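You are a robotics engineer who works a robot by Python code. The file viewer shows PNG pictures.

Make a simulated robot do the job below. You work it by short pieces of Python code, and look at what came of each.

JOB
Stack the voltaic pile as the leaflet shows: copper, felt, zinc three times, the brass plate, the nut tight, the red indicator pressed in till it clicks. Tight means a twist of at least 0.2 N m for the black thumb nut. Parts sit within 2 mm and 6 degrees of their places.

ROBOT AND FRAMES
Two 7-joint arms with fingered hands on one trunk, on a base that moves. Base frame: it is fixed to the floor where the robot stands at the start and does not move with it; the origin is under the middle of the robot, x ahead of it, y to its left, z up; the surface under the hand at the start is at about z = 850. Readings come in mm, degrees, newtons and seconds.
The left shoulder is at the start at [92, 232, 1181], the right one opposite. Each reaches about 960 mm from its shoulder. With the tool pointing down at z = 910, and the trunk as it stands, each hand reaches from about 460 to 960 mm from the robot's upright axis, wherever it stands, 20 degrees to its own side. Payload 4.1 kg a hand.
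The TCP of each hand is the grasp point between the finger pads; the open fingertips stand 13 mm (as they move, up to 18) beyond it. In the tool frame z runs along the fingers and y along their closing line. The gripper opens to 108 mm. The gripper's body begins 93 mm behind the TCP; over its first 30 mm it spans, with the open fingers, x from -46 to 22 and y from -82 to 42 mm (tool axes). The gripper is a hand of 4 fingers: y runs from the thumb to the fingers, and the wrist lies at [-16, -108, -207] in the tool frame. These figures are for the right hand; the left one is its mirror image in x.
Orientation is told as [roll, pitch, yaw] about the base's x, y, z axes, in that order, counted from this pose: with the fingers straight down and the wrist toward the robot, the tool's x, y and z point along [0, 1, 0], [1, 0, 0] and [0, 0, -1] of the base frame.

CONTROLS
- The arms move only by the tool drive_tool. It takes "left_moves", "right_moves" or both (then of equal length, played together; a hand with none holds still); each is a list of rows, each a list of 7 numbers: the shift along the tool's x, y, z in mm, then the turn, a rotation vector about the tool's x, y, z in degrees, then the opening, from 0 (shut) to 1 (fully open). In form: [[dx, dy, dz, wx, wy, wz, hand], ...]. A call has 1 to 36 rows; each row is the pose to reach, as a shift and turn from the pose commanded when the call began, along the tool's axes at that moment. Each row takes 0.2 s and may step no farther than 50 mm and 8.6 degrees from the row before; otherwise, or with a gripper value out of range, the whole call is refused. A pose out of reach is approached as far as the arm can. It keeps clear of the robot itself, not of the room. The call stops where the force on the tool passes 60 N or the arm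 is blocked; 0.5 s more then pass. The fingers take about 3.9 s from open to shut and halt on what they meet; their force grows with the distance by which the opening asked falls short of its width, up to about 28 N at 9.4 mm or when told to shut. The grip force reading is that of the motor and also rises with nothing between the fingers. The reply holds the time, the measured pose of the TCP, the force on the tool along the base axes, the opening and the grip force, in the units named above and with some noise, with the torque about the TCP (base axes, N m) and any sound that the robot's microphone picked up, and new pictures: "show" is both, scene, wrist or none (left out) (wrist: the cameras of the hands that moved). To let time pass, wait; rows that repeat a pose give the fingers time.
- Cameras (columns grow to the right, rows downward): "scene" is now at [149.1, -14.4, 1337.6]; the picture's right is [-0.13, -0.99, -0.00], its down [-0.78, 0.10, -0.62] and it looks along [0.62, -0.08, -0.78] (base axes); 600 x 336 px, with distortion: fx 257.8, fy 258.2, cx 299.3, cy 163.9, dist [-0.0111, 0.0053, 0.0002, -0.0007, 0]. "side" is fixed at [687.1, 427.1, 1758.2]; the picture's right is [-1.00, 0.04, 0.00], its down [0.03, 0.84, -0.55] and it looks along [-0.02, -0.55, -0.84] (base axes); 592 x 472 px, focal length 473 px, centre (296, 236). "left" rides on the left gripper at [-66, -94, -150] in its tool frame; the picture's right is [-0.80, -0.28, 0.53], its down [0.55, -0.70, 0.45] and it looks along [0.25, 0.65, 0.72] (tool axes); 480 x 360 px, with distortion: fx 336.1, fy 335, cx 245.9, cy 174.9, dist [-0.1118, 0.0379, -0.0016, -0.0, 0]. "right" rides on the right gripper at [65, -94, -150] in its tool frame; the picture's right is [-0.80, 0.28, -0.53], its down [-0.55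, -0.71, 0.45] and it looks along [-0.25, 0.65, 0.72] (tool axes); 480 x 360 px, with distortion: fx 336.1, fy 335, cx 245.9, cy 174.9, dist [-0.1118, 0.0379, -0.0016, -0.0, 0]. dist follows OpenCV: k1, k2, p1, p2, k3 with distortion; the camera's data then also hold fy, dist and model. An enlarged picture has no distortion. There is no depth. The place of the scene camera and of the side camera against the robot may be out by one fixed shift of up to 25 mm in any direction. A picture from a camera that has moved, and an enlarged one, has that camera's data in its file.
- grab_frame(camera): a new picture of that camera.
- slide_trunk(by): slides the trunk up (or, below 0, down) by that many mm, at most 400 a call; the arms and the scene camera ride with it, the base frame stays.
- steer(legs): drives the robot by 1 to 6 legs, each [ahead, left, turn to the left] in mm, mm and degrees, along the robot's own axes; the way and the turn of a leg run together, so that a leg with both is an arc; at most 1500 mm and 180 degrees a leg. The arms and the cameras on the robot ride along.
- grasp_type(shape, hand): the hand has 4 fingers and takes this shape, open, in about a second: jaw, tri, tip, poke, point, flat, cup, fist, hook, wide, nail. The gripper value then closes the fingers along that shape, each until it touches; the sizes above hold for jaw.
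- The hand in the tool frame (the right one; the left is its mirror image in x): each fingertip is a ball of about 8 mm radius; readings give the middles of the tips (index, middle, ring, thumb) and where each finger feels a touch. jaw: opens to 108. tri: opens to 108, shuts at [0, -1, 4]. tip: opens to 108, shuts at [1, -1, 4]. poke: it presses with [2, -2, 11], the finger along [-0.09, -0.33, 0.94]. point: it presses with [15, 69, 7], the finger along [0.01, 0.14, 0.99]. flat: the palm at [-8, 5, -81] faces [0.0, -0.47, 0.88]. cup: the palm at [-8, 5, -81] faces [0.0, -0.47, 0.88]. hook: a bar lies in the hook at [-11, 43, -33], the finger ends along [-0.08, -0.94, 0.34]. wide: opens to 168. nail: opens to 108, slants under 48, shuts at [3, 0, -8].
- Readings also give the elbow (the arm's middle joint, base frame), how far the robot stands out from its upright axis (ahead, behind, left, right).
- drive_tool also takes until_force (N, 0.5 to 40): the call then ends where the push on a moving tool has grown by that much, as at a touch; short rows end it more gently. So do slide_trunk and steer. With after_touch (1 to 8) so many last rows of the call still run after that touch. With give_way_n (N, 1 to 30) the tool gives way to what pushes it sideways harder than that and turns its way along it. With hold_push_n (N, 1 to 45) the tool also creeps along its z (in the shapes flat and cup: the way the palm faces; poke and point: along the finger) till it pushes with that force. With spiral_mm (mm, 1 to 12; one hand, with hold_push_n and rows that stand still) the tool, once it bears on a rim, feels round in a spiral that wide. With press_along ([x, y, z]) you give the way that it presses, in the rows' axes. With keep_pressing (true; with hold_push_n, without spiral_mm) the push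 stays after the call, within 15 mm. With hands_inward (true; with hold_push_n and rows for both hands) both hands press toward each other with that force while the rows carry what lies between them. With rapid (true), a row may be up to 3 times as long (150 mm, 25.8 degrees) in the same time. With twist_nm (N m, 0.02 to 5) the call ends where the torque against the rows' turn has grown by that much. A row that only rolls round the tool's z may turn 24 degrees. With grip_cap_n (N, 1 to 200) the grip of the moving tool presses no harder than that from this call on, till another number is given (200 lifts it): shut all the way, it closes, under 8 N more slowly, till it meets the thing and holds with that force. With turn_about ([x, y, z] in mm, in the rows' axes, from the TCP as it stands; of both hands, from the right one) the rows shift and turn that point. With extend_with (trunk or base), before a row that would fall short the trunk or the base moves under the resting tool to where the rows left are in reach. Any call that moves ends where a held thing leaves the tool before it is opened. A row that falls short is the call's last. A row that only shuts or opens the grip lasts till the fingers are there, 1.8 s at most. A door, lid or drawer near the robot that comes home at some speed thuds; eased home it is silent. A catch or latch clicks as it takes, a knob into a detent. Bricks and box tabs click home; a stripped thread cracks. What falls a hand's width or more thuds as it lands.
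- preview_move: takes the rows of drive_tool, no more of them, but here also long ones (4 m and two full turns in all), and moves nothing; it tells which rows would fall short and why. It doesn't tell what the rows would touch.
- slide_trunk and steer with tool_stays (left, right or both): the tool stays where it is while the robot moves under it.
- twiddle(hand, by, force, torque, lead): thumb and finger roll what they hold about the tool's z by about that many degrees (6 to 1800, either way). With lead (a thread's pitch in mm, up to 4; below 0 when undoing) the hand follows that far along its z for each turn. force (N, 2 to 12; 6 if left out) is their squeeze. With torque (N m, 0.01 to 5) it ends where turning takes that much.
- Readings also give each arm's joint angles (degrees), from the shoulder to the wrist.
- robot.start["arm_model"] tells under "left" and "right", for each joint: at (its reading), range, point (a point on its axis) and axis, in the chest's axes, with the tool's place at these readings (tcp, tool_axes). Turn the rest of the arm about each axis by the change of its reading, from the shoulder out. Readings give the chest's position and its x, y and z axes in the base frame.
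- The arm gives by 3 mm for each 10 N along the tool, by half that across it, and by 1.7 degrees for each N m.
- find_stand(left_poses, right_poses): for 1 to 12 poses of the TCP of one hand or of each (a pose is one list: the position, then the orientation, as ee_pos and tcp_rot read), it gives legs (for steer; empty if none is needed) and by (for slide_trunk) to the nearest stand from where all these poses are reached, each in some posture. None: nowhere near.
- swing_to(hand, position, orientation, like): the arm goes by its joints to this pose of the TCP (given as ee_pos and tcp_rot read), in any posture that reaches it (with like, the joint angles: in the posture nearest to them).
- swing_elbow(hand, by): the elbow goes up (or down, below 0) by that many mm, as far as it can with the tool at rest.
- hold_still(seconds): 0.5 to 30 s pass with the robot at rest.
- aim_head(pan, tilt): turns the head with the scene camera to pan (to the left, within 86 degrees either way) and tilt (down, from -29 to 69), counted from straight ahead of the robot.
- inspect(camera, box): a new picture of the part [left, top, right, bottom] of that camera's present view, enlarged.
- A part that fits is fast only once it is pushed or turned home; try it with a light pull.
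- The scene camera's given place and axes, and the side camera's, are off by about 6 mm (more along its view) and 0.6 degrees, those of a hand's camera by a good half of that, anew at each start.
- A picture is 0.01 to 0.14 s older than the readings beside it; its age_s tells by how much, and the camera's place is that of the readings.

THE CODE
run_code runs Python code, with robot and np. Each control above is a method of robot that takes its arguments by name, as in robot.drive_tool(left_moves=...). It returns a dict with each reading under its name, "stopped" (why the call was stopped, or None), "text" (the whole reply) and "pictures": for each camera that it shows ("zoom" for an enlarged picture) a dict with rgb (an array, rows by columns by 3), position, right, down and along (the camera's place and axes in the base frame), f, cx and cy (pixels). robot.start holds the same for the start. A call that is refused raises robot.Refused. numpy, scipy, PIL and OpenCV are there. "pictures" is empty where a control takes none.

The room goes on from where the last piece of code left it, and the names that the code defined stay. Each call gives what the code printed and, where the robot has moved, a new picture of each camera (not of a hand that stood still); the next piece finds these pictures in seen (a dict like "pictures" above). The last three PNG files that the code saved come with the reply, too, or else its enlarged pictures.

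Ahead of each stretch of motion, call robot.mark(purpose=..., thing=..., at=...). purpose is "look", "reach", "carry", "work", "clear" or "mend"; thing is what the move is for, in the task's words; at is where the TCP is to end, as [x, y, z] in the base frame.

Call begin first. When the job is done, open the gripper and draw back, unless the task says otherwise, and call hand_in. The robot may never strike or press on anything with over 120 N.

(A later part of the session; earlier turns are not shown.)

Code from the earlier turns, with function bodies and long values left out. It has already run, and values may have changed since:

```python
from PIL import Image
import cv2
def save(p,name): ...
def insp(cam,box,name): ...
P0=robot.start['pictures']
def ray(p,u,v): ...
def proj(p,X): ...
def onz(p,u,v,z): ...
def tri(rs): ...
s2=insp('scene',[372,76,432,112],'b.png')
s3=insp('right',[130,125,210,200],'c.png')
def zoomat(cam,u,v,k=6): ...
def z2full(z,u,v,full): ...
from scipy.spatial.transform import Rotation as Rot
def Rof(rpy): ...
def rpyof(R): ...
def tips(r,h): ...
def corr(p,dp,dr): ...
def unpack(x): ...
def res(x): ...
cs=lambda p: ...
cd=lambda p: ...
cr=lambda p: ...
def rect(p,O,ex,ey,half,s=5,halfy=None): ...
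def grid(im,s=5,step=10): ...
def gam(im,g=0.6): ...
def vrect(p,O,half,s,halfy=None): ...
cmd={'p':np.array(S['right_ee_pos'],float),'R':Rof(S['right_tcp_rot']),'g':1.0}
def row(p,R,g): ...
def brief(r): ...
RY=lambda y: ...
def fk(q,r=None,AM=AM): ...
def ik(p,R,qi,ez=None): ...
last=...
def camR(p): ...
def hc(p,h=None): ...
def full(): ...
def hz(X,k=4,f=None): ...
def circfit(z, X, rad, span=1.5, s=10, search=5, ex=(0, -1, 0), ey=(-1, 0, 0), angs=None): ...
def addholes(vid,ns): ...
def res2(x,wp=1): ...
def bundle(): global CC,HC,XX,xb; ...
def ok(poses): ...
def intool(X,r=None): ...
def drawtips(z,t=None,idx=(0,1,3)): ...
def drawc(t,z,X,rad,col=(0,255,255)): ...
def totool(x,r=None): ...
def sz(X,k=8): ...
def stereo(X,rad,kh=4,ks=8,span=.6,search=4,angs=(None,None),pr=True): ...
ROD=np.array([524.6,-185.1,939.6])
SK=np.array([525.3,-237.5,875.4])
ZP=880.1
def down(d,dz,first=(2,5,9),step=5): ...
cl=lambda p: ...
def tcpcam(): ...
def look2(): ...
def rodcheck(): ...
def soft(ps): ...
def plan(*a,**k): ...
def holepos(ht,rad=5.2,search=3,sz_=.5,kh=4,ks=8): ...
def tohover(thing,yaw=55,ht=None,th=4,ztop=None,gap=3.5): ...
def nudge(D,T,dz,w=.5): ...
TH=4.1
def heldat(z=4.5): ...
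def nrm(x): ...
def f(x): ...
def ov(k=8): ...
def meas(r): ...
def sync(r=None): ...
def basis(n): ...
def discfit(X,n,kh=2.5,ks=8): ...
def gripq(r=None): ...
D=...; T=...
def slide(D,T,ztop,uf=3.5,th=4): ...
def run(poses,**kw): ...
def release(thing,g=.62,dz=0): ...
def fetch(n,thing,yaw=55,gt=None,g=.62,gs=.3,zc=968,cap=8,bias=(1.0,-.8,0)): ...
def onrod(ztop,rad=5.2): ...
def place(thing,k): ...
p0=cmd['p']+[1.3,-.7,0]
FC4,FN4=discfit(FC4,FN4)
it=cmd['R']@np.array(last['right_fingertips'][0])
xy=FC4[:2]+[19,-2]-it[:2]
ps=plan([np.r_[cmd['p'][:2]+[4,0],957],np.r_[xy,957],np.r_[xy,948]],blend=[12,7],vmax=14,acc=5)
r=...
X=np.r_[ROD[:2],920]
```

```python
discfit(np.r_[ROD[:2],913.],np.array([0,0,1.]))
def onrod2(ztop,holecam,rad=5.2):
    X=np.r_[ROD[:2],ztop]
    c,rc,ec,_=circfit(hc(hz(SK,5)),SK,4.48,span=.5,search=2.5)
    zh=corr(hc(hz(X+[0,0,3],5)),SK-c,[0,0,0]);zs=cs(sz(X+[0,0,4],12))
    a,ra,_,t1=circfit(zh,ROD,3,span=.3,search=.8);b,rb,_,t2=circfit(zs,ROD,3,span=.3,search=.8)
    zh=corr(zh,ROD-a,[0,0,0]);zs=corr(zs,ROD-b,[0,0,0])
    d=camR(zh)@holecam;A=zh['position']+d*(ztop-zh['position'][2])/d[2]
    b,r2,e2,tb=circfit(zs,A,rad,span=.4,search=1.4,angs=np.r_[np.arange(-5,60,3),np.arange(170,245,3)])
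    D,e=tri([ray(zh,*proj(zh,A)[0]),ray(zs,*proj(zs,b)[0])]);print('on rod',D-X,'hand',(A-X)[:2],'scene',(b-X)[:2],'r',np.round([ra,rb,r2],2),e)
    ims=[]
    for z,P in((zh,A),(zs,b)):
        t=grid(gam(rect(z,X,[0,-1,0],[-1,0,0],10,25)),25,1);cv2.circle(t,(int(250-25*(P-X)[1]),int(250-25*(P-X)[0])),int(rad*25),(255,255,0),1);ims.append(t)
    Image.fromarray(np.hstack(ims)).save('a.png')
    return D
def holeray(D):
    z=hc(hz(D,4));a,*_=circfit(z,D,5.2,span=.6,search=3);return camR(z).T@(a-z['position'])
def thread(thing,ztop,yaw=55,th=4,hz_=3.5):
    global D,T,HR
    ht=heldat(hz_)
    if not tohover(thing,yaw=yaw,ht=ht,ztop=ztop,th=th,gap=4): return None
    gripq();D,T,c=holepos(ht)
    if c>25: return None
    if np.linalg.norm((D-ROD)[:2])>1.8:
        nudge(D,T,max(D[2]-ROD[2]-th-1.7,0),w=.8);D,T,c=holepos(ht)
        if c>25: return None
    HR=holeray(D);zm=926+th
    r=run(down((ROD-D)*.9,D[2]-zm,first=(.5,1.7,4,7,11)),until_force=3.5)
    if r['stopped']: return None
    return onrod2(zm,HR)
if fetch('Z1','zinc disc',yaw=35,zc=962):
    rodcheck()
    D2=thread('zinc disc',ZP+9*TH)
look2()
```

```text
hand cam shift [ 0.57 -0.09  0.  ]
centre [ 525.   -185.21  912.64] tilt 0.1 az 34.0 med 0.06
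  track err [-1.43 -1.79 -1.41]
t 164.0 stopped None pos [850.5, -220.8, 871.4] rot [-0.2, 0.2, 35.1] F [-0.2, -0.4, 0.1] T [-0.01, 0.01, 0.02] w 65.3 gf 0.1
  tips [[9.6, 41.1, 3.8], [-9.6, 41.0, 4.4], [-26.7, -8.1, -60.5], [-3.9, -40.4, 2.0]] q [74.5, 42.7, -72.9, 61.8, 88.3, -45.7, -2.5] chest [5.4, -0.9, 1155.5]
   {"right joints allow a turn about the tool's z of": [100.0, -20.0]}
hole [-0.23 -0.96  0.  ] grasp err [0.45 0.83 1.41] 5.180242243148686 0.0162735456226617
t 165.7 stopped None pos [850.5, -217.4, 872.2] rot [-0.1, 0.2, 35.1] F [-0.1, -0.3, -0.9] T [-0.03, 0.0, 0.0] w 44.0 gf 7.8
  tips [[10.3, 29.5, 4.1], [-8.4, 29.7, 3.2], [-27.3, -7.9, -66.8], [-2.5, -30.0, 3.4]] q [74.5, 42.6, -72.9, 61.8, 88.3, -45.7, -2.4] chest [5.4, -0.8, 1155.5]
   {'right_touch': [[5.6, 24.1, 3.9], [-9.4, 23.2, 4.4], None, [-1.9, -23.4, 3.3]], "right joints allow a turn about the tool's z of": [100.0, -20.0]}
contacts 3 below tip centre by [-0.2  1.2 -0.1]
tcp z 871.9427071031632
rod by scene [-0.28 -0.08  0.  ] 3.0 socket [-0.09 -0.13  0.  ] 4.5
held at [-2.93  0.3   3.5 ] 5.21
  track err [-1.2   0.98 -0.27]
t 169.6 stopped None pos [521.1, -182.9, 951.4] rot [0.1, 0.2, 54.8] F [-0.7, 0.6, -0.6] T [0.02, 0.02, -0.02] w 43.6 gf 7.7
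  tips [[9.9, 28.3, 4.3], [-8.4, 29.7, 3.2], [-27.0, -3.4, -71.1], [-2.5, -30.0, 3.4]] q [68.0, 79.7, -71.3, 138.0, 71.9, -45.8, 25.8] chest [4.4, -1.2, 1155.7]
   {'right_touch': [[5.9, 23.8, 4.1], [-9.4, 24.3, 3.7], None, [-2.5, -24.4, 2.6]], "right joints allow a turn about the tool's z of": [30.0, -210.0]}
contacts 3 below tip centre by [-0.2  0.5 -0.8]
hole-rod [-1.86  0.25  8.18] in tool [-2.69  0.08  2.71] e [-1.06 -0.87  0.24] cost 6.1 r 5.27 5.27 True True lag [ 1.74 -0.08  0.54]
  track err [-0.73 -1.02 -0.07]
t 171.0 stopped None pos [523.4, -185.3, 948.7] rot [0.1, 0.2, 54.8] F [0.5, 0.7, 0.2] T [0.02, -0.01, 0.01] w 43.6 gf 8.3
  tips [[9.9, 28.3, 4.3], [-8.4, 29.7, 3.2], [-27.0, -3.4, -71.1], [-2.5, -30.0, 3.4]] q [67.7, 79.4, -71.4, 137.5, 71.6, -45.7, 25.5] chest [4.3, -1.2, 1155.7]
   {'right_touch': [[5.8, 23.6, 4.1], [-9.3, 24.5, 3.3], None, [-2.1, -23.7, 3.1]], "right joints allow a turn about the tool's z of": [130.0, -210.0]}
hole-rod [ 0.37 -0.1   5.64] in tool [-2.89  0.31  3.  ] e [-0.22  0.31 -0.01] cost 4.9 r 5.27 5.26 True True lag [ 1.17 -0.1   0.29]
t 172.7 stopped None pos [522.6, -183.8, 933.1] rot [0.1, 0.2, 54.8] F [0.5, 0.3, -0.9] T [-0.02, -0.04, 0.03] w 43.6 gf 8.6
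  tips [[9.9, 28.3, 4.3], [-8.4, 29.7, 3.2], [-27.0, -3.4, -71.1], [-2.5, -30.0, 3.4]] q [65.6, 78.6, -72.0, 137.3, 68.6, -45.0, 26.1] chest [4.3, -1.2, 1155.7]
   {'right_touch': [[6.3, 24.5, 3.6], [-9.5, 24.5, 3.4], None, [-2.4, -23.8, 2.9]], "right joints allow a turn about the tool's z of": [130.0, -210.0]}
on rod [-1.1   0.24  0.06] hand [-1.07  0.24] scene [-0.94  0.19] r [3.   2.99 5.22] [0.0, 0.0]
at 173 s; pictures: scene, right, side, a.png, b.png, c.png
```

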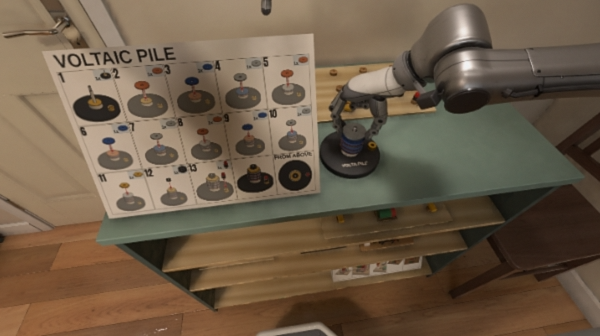

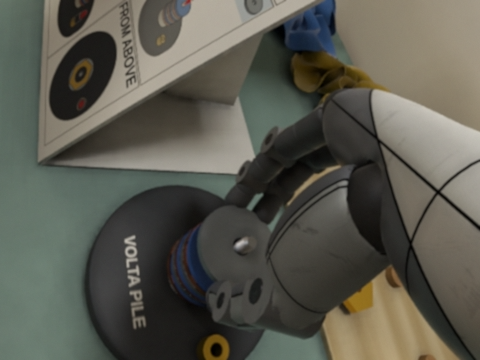

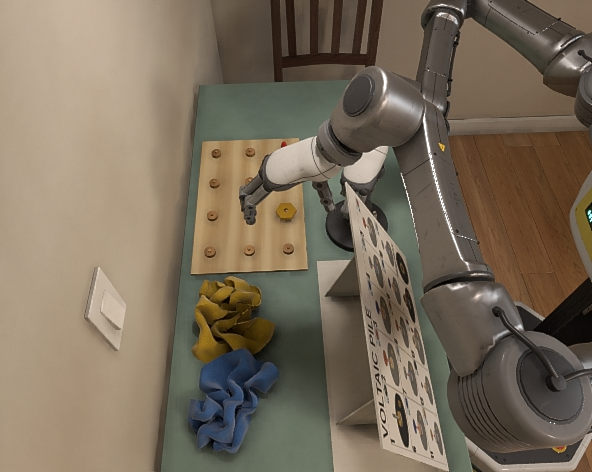

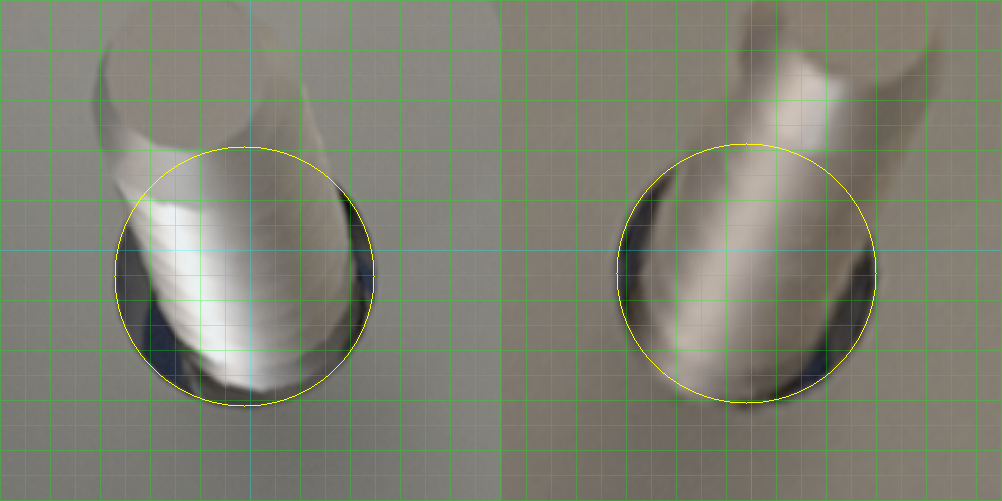

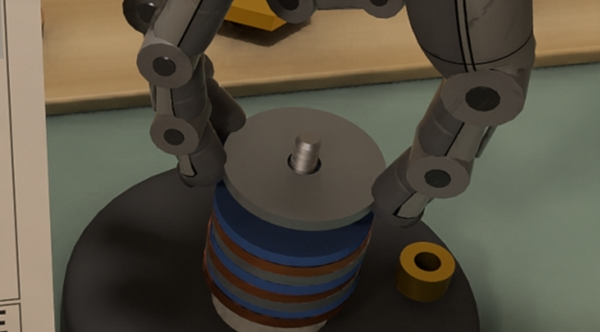

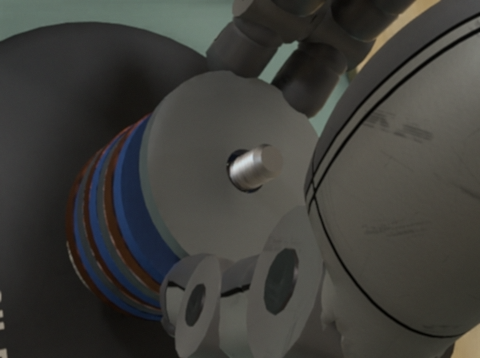

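```python
r=run(down([1.0,-.2],D2[2]-916.6+.2,first=(.5,2,4.5,7.5,10.5)),until_force=4);print(meas(r));look2()
```

```text
t 174.3 stopped None pos [524.9, -183.9, 919.7] rot [0.1, 0.2, 54.8] F [0.2, -0.5, 1.1] T [-0.04, 0.01, -0.02] w 43.9 gf 8.3
  tips [[9.9, 28.3, 4.3], [-8.9, 29.1, 3.2], [-27.0, -3.4, -71.1], [-2.5, -30.0, 3.4]] q [64.1, 77.8, -72.5, 136.5, 66.5, -44.4, 26.2] chest [4.2, -1.3, 1155.7]
   {'right_touch': [[6.6, 23.0, 4.1], [-8.2, 24.1, 2.7], None, [-2.3, -24.0, 1.8]], "right joints allow a turn about the tool's z of": [130.0, -210.0]}
[ 524.58 -183.59  919.38]
at 174 s; pictures: scene, right, side, b.png, c.png
```

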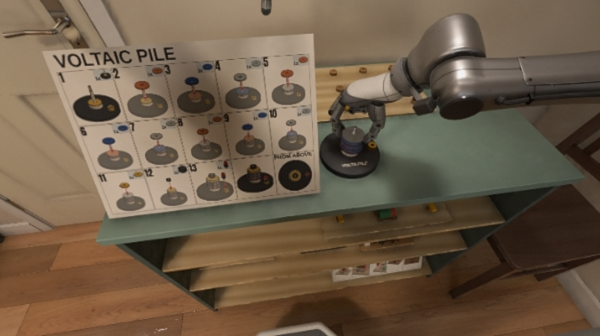

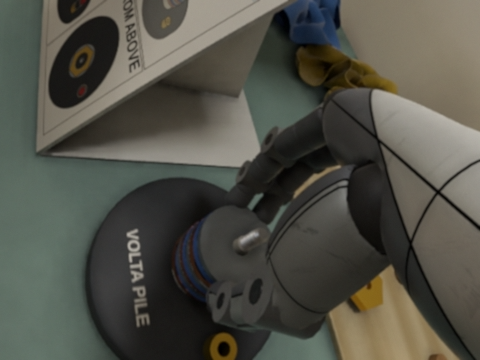

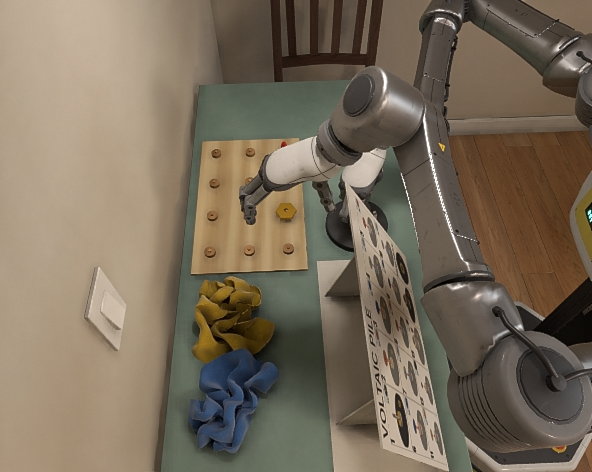

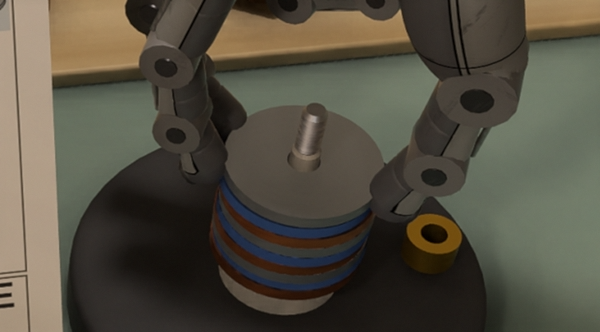

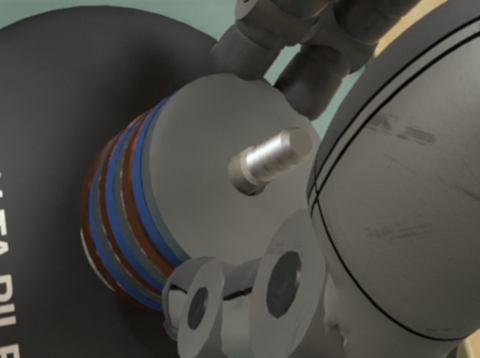

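```python
release('zinc disc')
print(fetch('BR','brass plate',yaw=30,gt=np.array([0,0,2.4]),g=.56,gs=.22,cap=10,bias=(.5,-.8,0)))
rodcheck()
save(sz(ROD-[0,0,40],7),'a.png');look2()
```

```text
track err [ 0.56  0.7  -0.26]
t 175.8 stopped None pos [525.2, -183.6, 919.7] rot [0.1, 0.2, 54.8] F [-0.6, -0.1, -0.2] T [-0.02, 0.0, 0.0] w 66.5 gf 0.1
  tips [[10.4, 39.9, 4.8], [-8.4, 41.3, 3.7], [-27.0, -6.4, -61.2], [-4.4, -41.0, 3.6]] q [64.1, 77.8, -72.5, 136.5, 66.5, -44.4, 26.3] chest [4.3, -1.2, 1155.7]
   {'left_mean force': [0.07, 0.16, -0.11], 'right_mean force': [-0.12, -0.28, 0.17], "right joints allow a turn about the tool's z of": [130.0, -210.0]}
  track err [1.02 0.48 1.17]
t 178.9 stopped None pos [684.6, -220.7, 875.8] rot [0.3, -0.3, 30.0] F [-0.3, -0.4, 0.3] T [0.03, -0.01, -0.02] w 60.4 gf 0.1
  tips [[8.9, 38.6, 5.8], [-8.9, 37.9, 4.3], [-27.0, -7.3, -59.7], [-4.8, -38.5, 3.0]] q [64.4, 65.0, -74.3, 110.1, 57.9, -46.2, 40.6] chest [5.6, -1.3, 1154.2]
   {"right joints allow a turn about the tool's z of": [140.0, -190.0]}
hole [ 0.71 -0.53  0.  ] grasp err [-0.18 -1.03 -1.17] 5.23098046522736 0.005893752064362268
t 180.6 stopped None pos [682.8, -222.2, 874.1] rot [-0.2, 0.1, 30.1] F [0.6, -1.6, 0.1] T [0.02, 0.01, 0.01] w 36.2 gf 9.1
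  tips [[8.7, 25.3, 4.4], [-9.9, 24.6, 3.4], [-27.5, -6.8, -65.0], [-2.2, -27.2, 2.9]] q [64.5, 65.0, -74.4, 110.2, 57.6, -46.6, 40.6] chest [5.7, -1.3, 1154.3]
   {'right_touch': [[7.1, 20.9, 4.8], [-5.5, 20.5, 4.0], None, [0.9, -20.4, 3.1]], "right joints allow a turn about the tool's z of": [140.0, -190.0]}
contacts 3 below tip centre by [0.4 0.6 0.2]
tcp z 874.5317222568307
True
rod by scene [-0.38  0.    0.  ] 3.0 socket [-0.17 -0.04  0.  ] 4.5
at 181 s; pictures: scene, right, side, a.png, b.png, c.png
```

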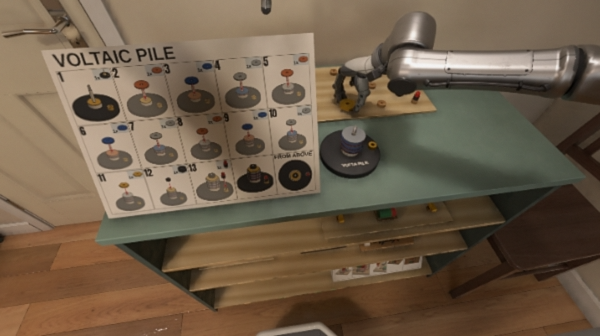

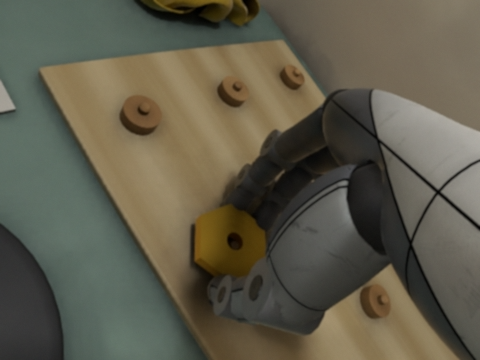

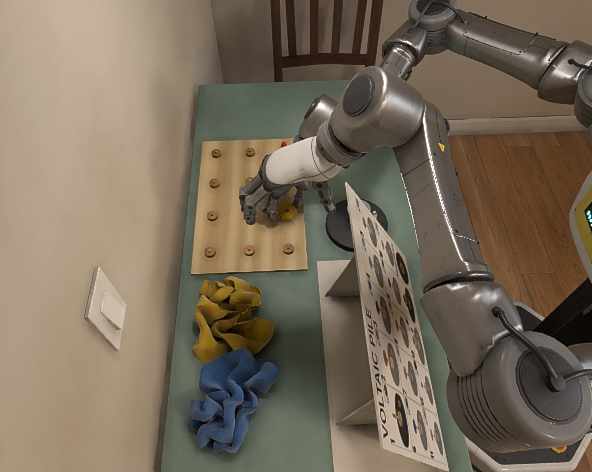

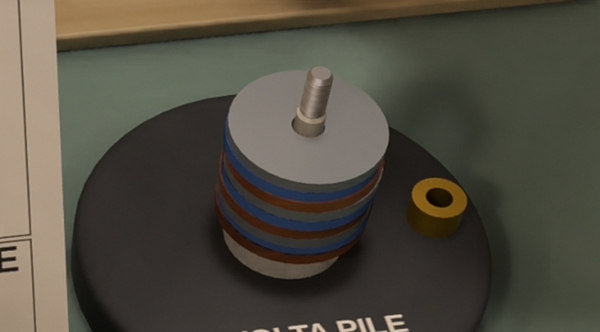

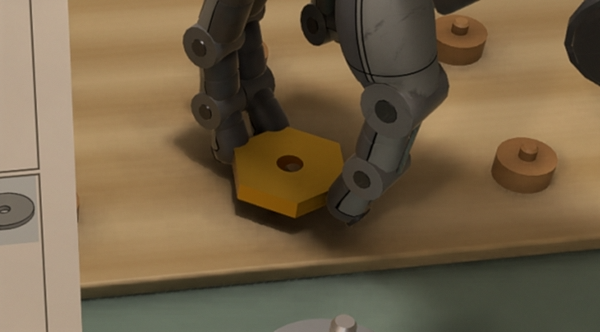

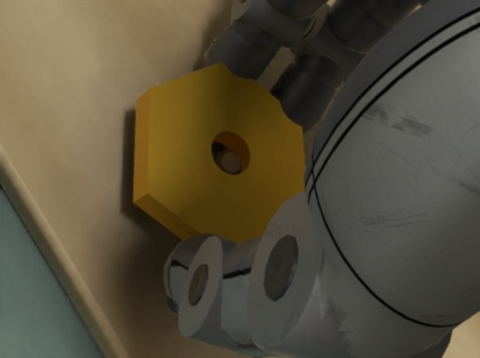

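```python
ht=heldat(1.9)
if tohover('brass plate',yaw=30.8,ht=ht,th=7.7,ztop=924.3,gap=4):
    gripq();D,T,c=holepos(ht,search=3.6)
look2()
Image.fromarray(np.hstack([grid(gam(rect(z,D,[0,-1,0],[-1,0,0],30,8)),8,5) for z in(hc(hz(D,2.5)),cs(sz(D,7)))])).save('b.png')
```

```text
held at [ 2.52 -0.15  1.89] 5.19
  track err [-0.67  0.05 -0.02]
t 183.7 stopped None pos [525.6, -187.5, 953.3] rot [0.0, 0.1, 31.0] F [-0.7, 0.2, -1.5] T [0.01, -0.01, -0.01] w 36.6 gf 9.8
  tips [[10.3, 26.2, 3.9], [-9.1, 23.8, 4.0], [-26.7, -4.8, -70.6], [-2.2, -27.2, 2.9]] q [64.4, 77.5, -70.0, 142.3, 51.7, -58.8, 59.5] chest [5.0, -1.3, 1155.8]
   {'right_touch': [[6.5, 21.2, 4.1], [-5.4, 19.9, 4.2], None, [-0.1, -20.6, 1.9]], "right joints allow a turn about the tool's z of": [100.0, -230.0]}
contacts 3 below tip centre by [ 0.2  0.2 -1. ]
hole-rod [-0.78  0.7  10.94] in tool [ 2.88 -0.01  1.93] e [-0.77 -0.08 -0.56] cost 3.0 r 5.3 5.26 True True lag [ 1.1  -0.32  0.71]
at 184 s; pictures: scene, right, side, a.png, c.png, b.png
```

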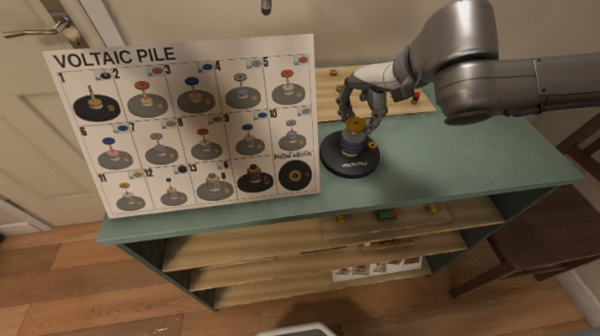

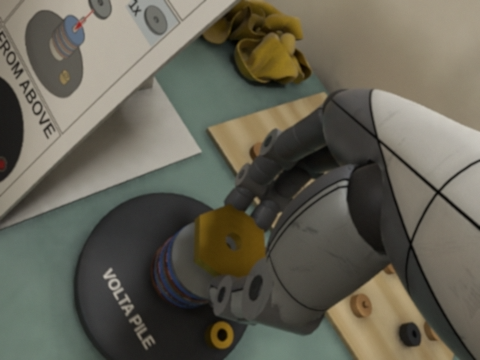

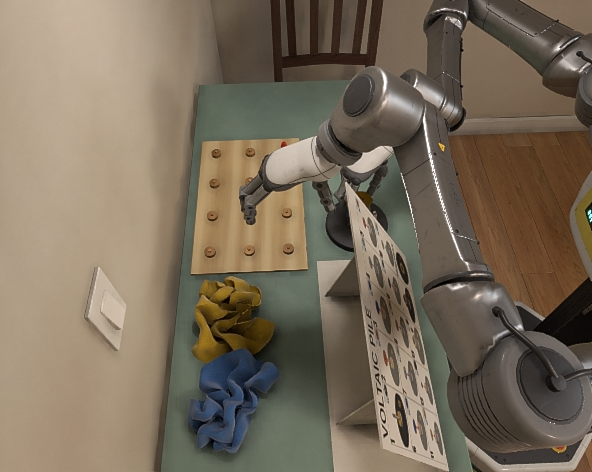

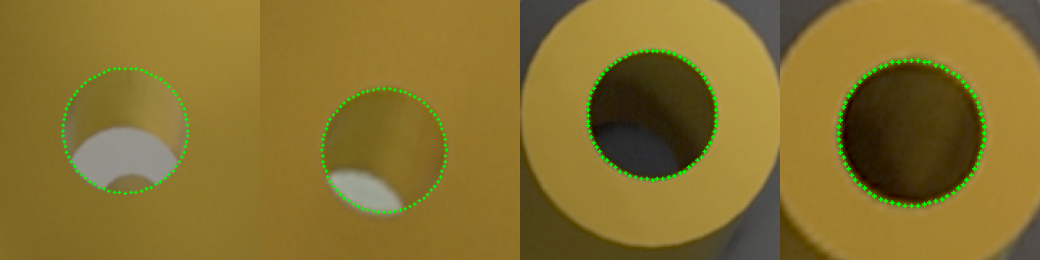

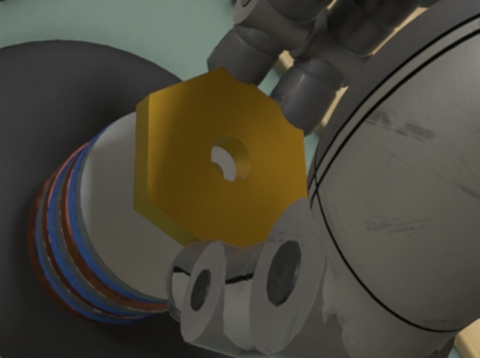

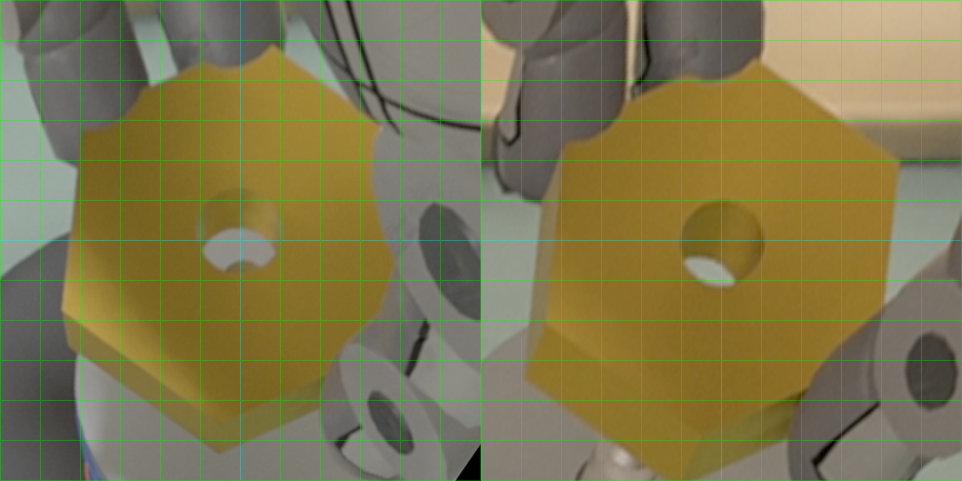

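```python
def hexang(z,X,apo=20.8,sides=range(6)):
    s=10;half=30;g=cv2.GaussianBlur(rect(z,X,[0,-1,0],[-1,0,0],half,s).astype(np.float32),(0,0),1.5);out=[]
    for k in sides:
        best=(0,)
        for a in np.arange(-14,14.1,.25):
            th=np.radians(30+60*k+a);n=np.array([np.cos(th),np.sin(th)]);t=np.array([-n[1],n[0]])
            rr=apo+np.arange(-2,2.01,.1);tt=np.arange(-10,10.1,.5)
            P=rr[:,None,None]*n+tt[None,:,None]*t
            im=cv2.remap(g,((half-P[...,1])*s).astype(np.float32),((half-P[...,0])*s).astype(np.float32),cv2.INTER_LINEAR)
            sc=np.sqrt(np.linalg.norm(im[2:]-im[:-2],axis=2)).mean(1)
            if sc.max()>best[0]: best=(round(float(sc.max()),1),float(a),round(float(rr[1+sc.argmax()]),1))
        out.append((30+60*k,)+best)
    print(out);return out
ht=Rof(last['right_tcp_rot']).T@(D-T)
Rn=Rot.from_euler('z',6.8,degrees=True).as_matrix()@cmd['R'];Rm=Rot.from_euler('z',3.8,degrees=True).as_matrix()@cmd['R']
pn=cmd['p']+cmd['R']@ht-Rn@ht+np.r_[(ROD-D)[:2]*.8,-1.2]
r=run([((pn+cmd['p'])/2,Rm,cmd['g']),(pn,Rn,cmd['g'])])
D,T,c=holepos(ht);hexang(cs(sz(D,7)),D);
```

```text
track err [ 0.19 -0.58  0.16]
t 184.6 stopped None pos [527.9, -189.1, 952.2] rot [0.1, 0.0, 37.4] F [-0.7, -0.2, -1.1] T [-0.01, -0.03, 0.03] w 36.6 gf 10.3
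  tips [[10.3, 26.2, 3.9], [-9.1, 23.8, 4.0], [-26.7, -4.8, -70.6], [-2.2, -27.2, 2.9]] q [65.0, 78.6, -70.3, 140.8, 56.4, -53.8, 50.5] chest [5.0, -1.3, 1155.8]
   {'right_touch': [[6.9, 21.9, 3.9], [-5.5, 19.9, 3.6], None, [0.1, -21.4, 3.3]], "right joints allow a turn about the tool's z of": [110.0, -220.0]}
hole-rod [ 0.27 -0.44 10.47] in tool [ 2.89 -0.17  1.73] e [-0.38 -0.58 -0.3 ] cost 4.2 r 5.27 5.24 True True lag [0.59 0.11 0.22]
[(30, 3.0, -12.25, 20.2), (90, 2.4, 0.5, 20.8), (150, 2.2, 0.0, 20.8), (210, 2.8, 14.0, 19.8), (270, 4.0, 0.25, 21.0), (330, 4.6, 0.5, 20.7)]
at 185 s; pictures: scene, right, side, a.png
```

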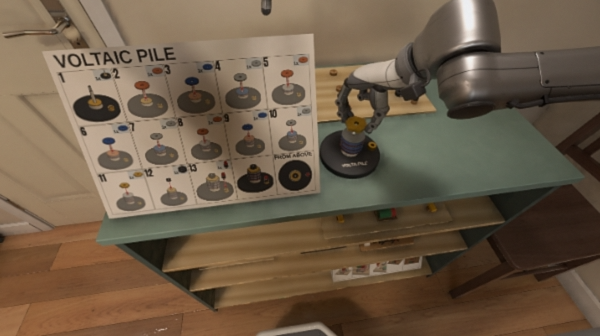

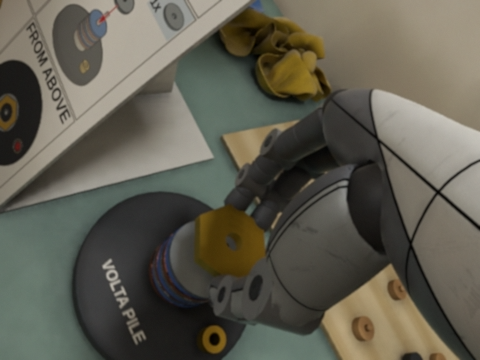

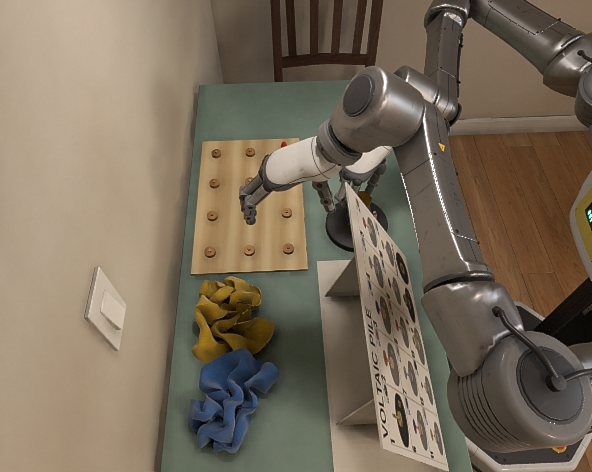

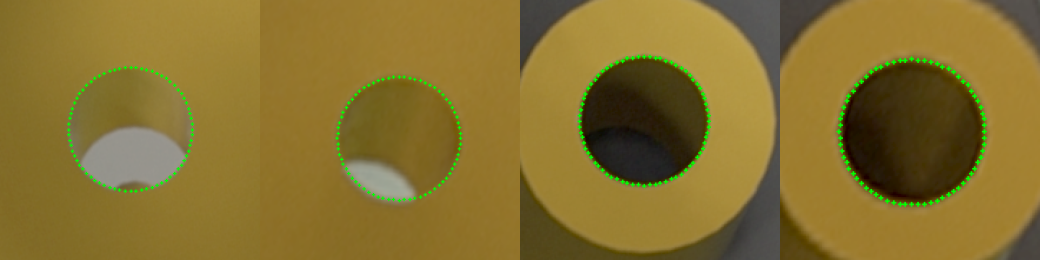

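```python
HR=holeray(D);zm=933.5
r=run(down((ROD-D)*.6,D[2]-zm,first=(.7,2,4,7,11)),until_force=3.5)
if not r['stopped']: D2=onrod2(zm,HR)
```

```text
t 186.5 stopped None pos [526.4, -187.5, 934.1] rot [0.1, 0.0, 37.4] F [-0.4, -0.1, -1.2] T [-0.02, 0.02, 0.05] w 36.4 gf 9.5
  tips [[10.3, 26.2, 3.9], [-9.1, 23.8, 4.0], [-26.7, -4.8, -70.6], [-2.2, -27.2, 2.9]] q [62.7, 77.6, -70.9, 140.4, 53.0, -53.5, 51.2] chest [5.0, -1.3, 1155.8]
   {'right_touch': [[7.1, 21.5, 4.0], [-6.2, 19.0, 4.4], None, [-0.2, -20.2, 3.0]], "right joints allow a turn about the tool's z of": [110.0, -220.0]}
on rod [-1.02  0.77  0.13] hand [-0.92  0.75] scene [-0.86  0.7 ] r [3.01 2.99 5.2 ] [0.0, 0.0]
at 186 s; pictures: scene, right, side, a.png
```

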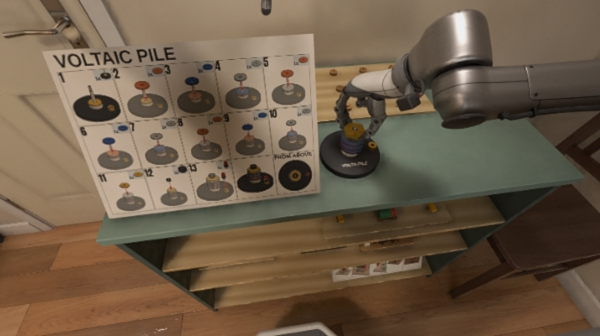

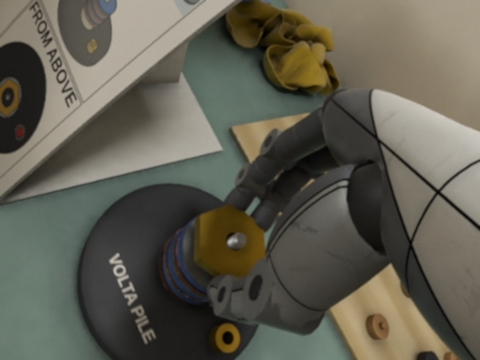

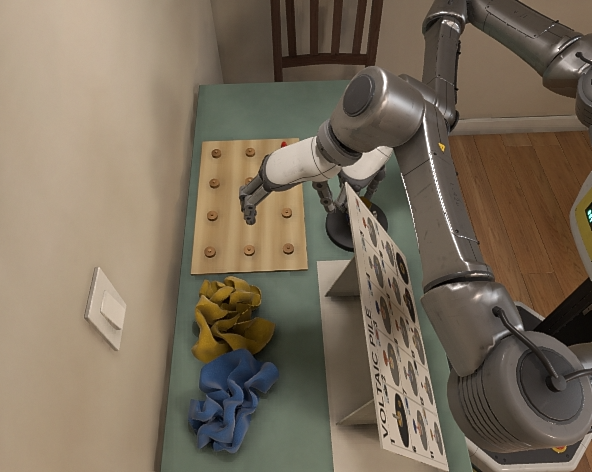

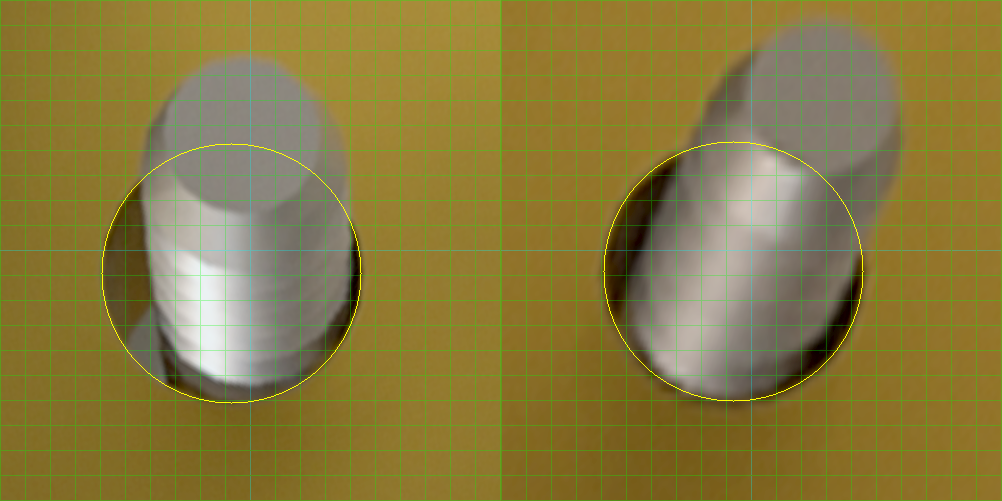

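```python
r=run(down([.95,-.7],8.3,first=(.3,1.3,3,5,6.8)),until_force=4);print(meas(r));look2()
```

```text
t 188.4 stopped stopped in row 6 (right hand): the force on the tool changed by as much as was asked; the commanded pose now lies on the row's line, as far along as the tool got pos [527.1, -189.0, 930.3] rot [0.1, -0.1, 37.4] F [1.0, -0.7, 0.7] T [0.03, -0.05, 0.0] w 36.8 gf 9.8
  tips [[10.3, 26.2, 3.9], [-9.1, 23.8, 4.0], [-26.7, -4.8, -70.6], [-2.2, -27.2, 2.9]] q [61.8, 77.4, -71.0, 140.1, 52.0, -53.1, 51.1] chest [5.0, -1.3, 1155.8]
   {'right_touch': [[6.9, 20.6, 4.4], [-7.3, 19.5, 5.8], None, [-0.1, -21.1, 3.4]], "right joints allow a turn about the tool's z of": [110.0, -220.0], 'stopped in row 6 (right hand)': "the force on the tool changed by as much as was asked; the commanded pose now lies on the row's line, as far along as the tool got"}
[ 527.62 -188.35  930.08]
at 188 s; pictures: scene, right, side, b.png, c.png
```

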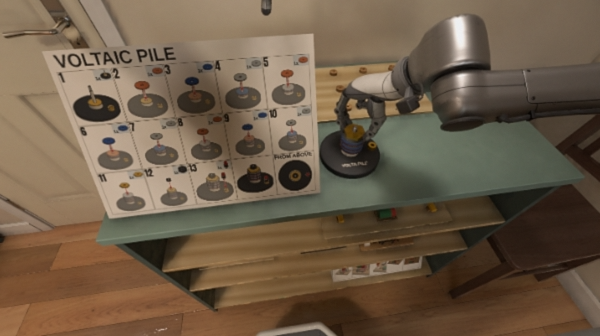

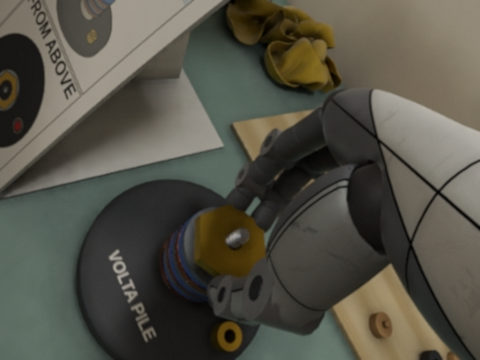

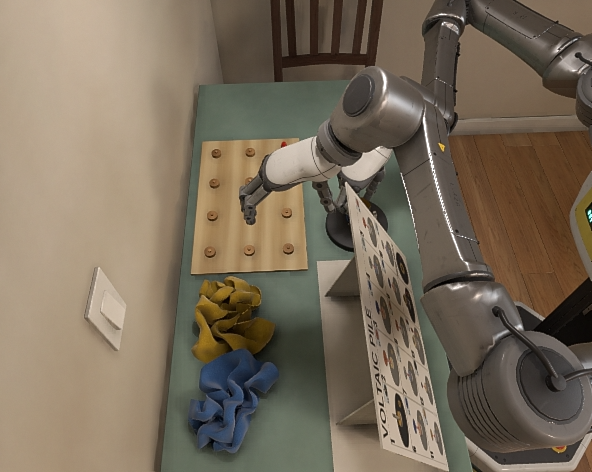

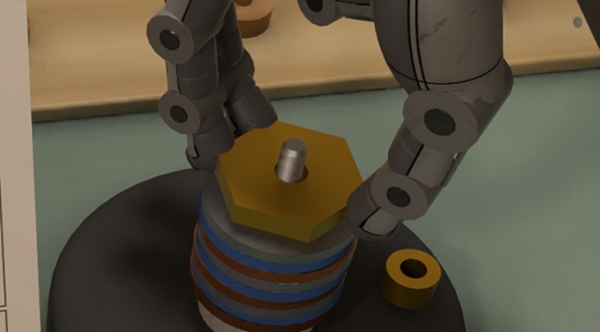

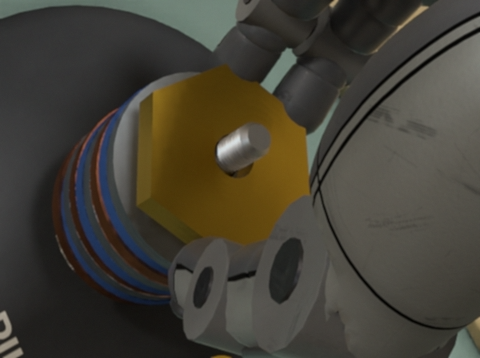

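```python
release('brass plate',g=.50)
X=np.r_[ROD[:2],924.3]
zs=corr(cs(sz(X,8)),[.3,.05,0],[0,0,0]);a,*_=circfit(hc(hz(ROD,6)),ROD,3,span=.3,search=2.5);zh=corr(hc(hz(X,2.7)),ROD-a,[0,0,0]);print(a-ROD)
hexang(zs,X);hexang(zh,X)
Image.fromarray(np.hstack([grid(gam(rect(z,X,[0,-1,0],[-1,0,0],30,8)),8,5) for z in(zh,zs)])).save('a.png')
save(zs,'b.png');save(zh,'c.png')
```

```text
track err [-0.55 -0.23 -0.88]
t 189.9 stopped None pos [526.6, -189.5, 928.6] rot [0.1, 0.0, 37.4] F [0.6, -0.6, 0.8] T [0.01, -0.02, 0.01] w 54.1 gf 0.1
  tips [[9.3, 34.2, 3.3], [-9.3, 35.5, 4.6], [-27.2, -7.4, -60.7], [-3.3, -35.2, 2.9]] q [61.8, 77.3, -71.1, 140.0, 52.0, -53.1, 51.1] chest [4.9, -1.3, 1155.8]
   {'left_mean force': [0.21, -0.07, 0.11], 'right_mean force': [0.15, -0.15, 0.58], "right joints allow a turn about the tool's z of": [110.0, -220.0]}
[1.23 0.06 0.  ]
[(30, 4.6, -3.75, 19.8), (90, 3.7, -1.25, 21.2), (150, 1.7, -2.0, 22.3), (210, 3.0, -1.5, 22.0), (270, 4.3, -1.5, 20.5), (330, 4.0, -2.0, 19.3)]
[(30, 4.8, -9.25, 20.0), (90, 3.9, -2.0, 20.8), (150, 3.1, -2.25, 22.1), (210, 2.2, -2.5, 22.1), (270, 3.1, -2.5, 20.8), (330, 4.2, -1.75, 19.5)]
at 190 s; pictures: scene, right, side, a.png, b.png, c.png
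```

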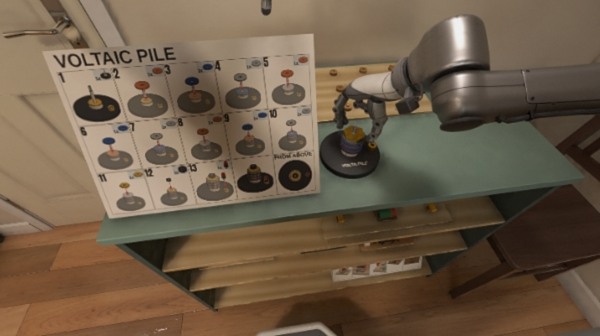

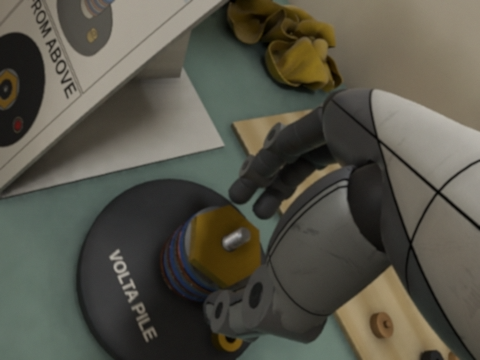

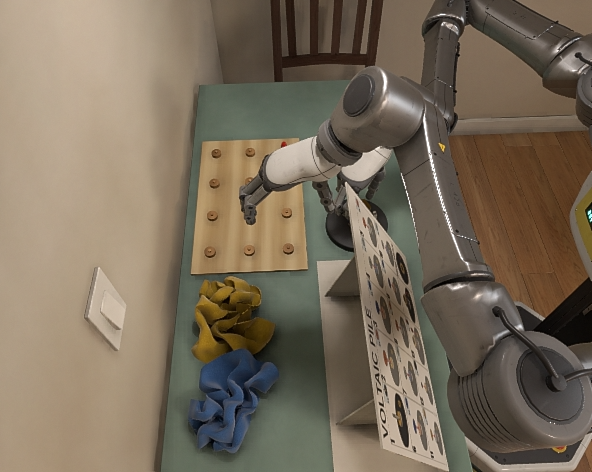

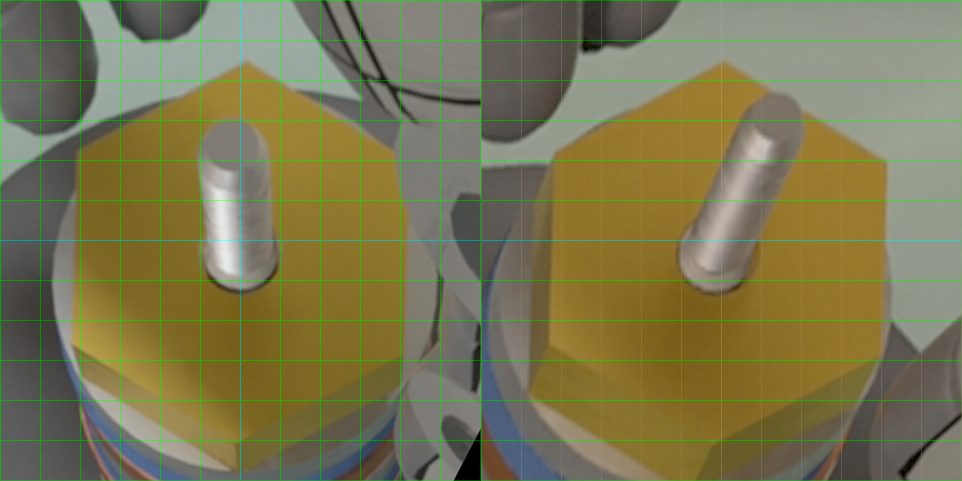

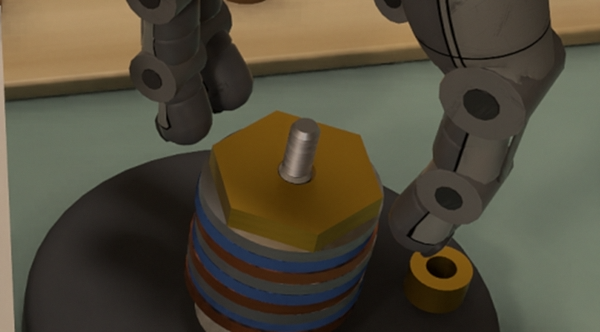

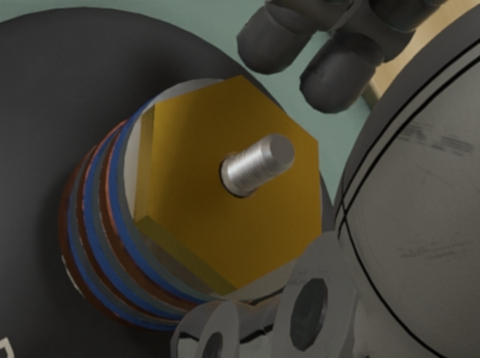

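```python
p1=cmd['p']+[0,0,36]
robot.mark(purpose='clear',thing='brass plate',at=list(p1+[25,-25,8]))
run(plan([p1,p1+[25,-25,8]],g1=.8,blend=12,vmax=20,acc=7,gfrac=(.2,1)))
robot.mark(purpose='reach',thing='black thumb nut',at=[720,-382,872])
r=robot.grasp_type(shape='tip',hand='right');last=r;brief(r);cmd['g']=1.
NT,e=tri([ray(cs(s2),275,147),ray(hc(s3),177,133)]);print(NT,e)
zs=cs(sz(NT,14));zd=cd(zoomat('side',*proj(cd(P0['side']),NT)[0],12))
a,ra,ea,ta=circfit(zs,NT,4.2,span=.6,search=2);b,rb,eb,tb=circfit(hc(s3),NT,4.2,span=.6,search=2);print(a,ra,b,rb)
Image.fromarray(np.hstack([grid(gam(rect(z,NT,[0,-1,0],[-1,0,0],18,12),.45),12,5) for z in(zs,hc(s3))])).save('a.png')
save(zs,'b.png')
z=corr(cs(sz(ROD-[0,0,8],16)),[.3,.05,0],[0,0,0]);Image.fromarray(vrect(z,ROD-[0,0,10],8,25,14)).save('c.png')
```

```text
track err [0.83 1.17 0.04]
t 191.8 stopped None pos [553.5, -212.4, 973.7] rot [0.1, 0.0, 37.4] F [0.2, -1.3, 0.1] T [-0.05, -0.04, 0.01] w 86.3 gf 0.0
  tips [[9.8, 51.3, 3.3], [-8.6, 51.9, 3.7], [-27.2, -6.3, -60.2], [-6.6, -49.4, 3.7]] q [67.5, 81.0, -68.5, 136.3, 65.3, -51.8, 42.8] chest [5.0, -1.3, 1155.8]
   {"right joints allow a turn about the tool's z of": [120.0, -210.0]}
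t 192.7 stopped None pos [553.5, -212.3, 973.6] rot [0.1, 0.0, 37.4] F [0.1, -1.4, -0.1] T [0.02, 0.03, 0.04] w 101.3 gf 0.0
  tips [[-0.3, 60.5, 3.1], [-9.7, -3.4, -49.0], [-27.2, -6.3, -60.2], [-7.4, -60.9, 2.0]] q [67.5, 81.0, -68.5, 136.3, 65.2, -51.8, 42.9] chest [5.0, -1.4, 1155.8]
[ 720.08 -382.16  869.98] [0.0, 0.0]
[ 720.67 -382.43  869.98] 4.0408049966718895 [ 719.97 -382.13  869.98] 4.186088484221584
at 193 s; pictures: scene, right, side, a.png, b.png, c.png
```

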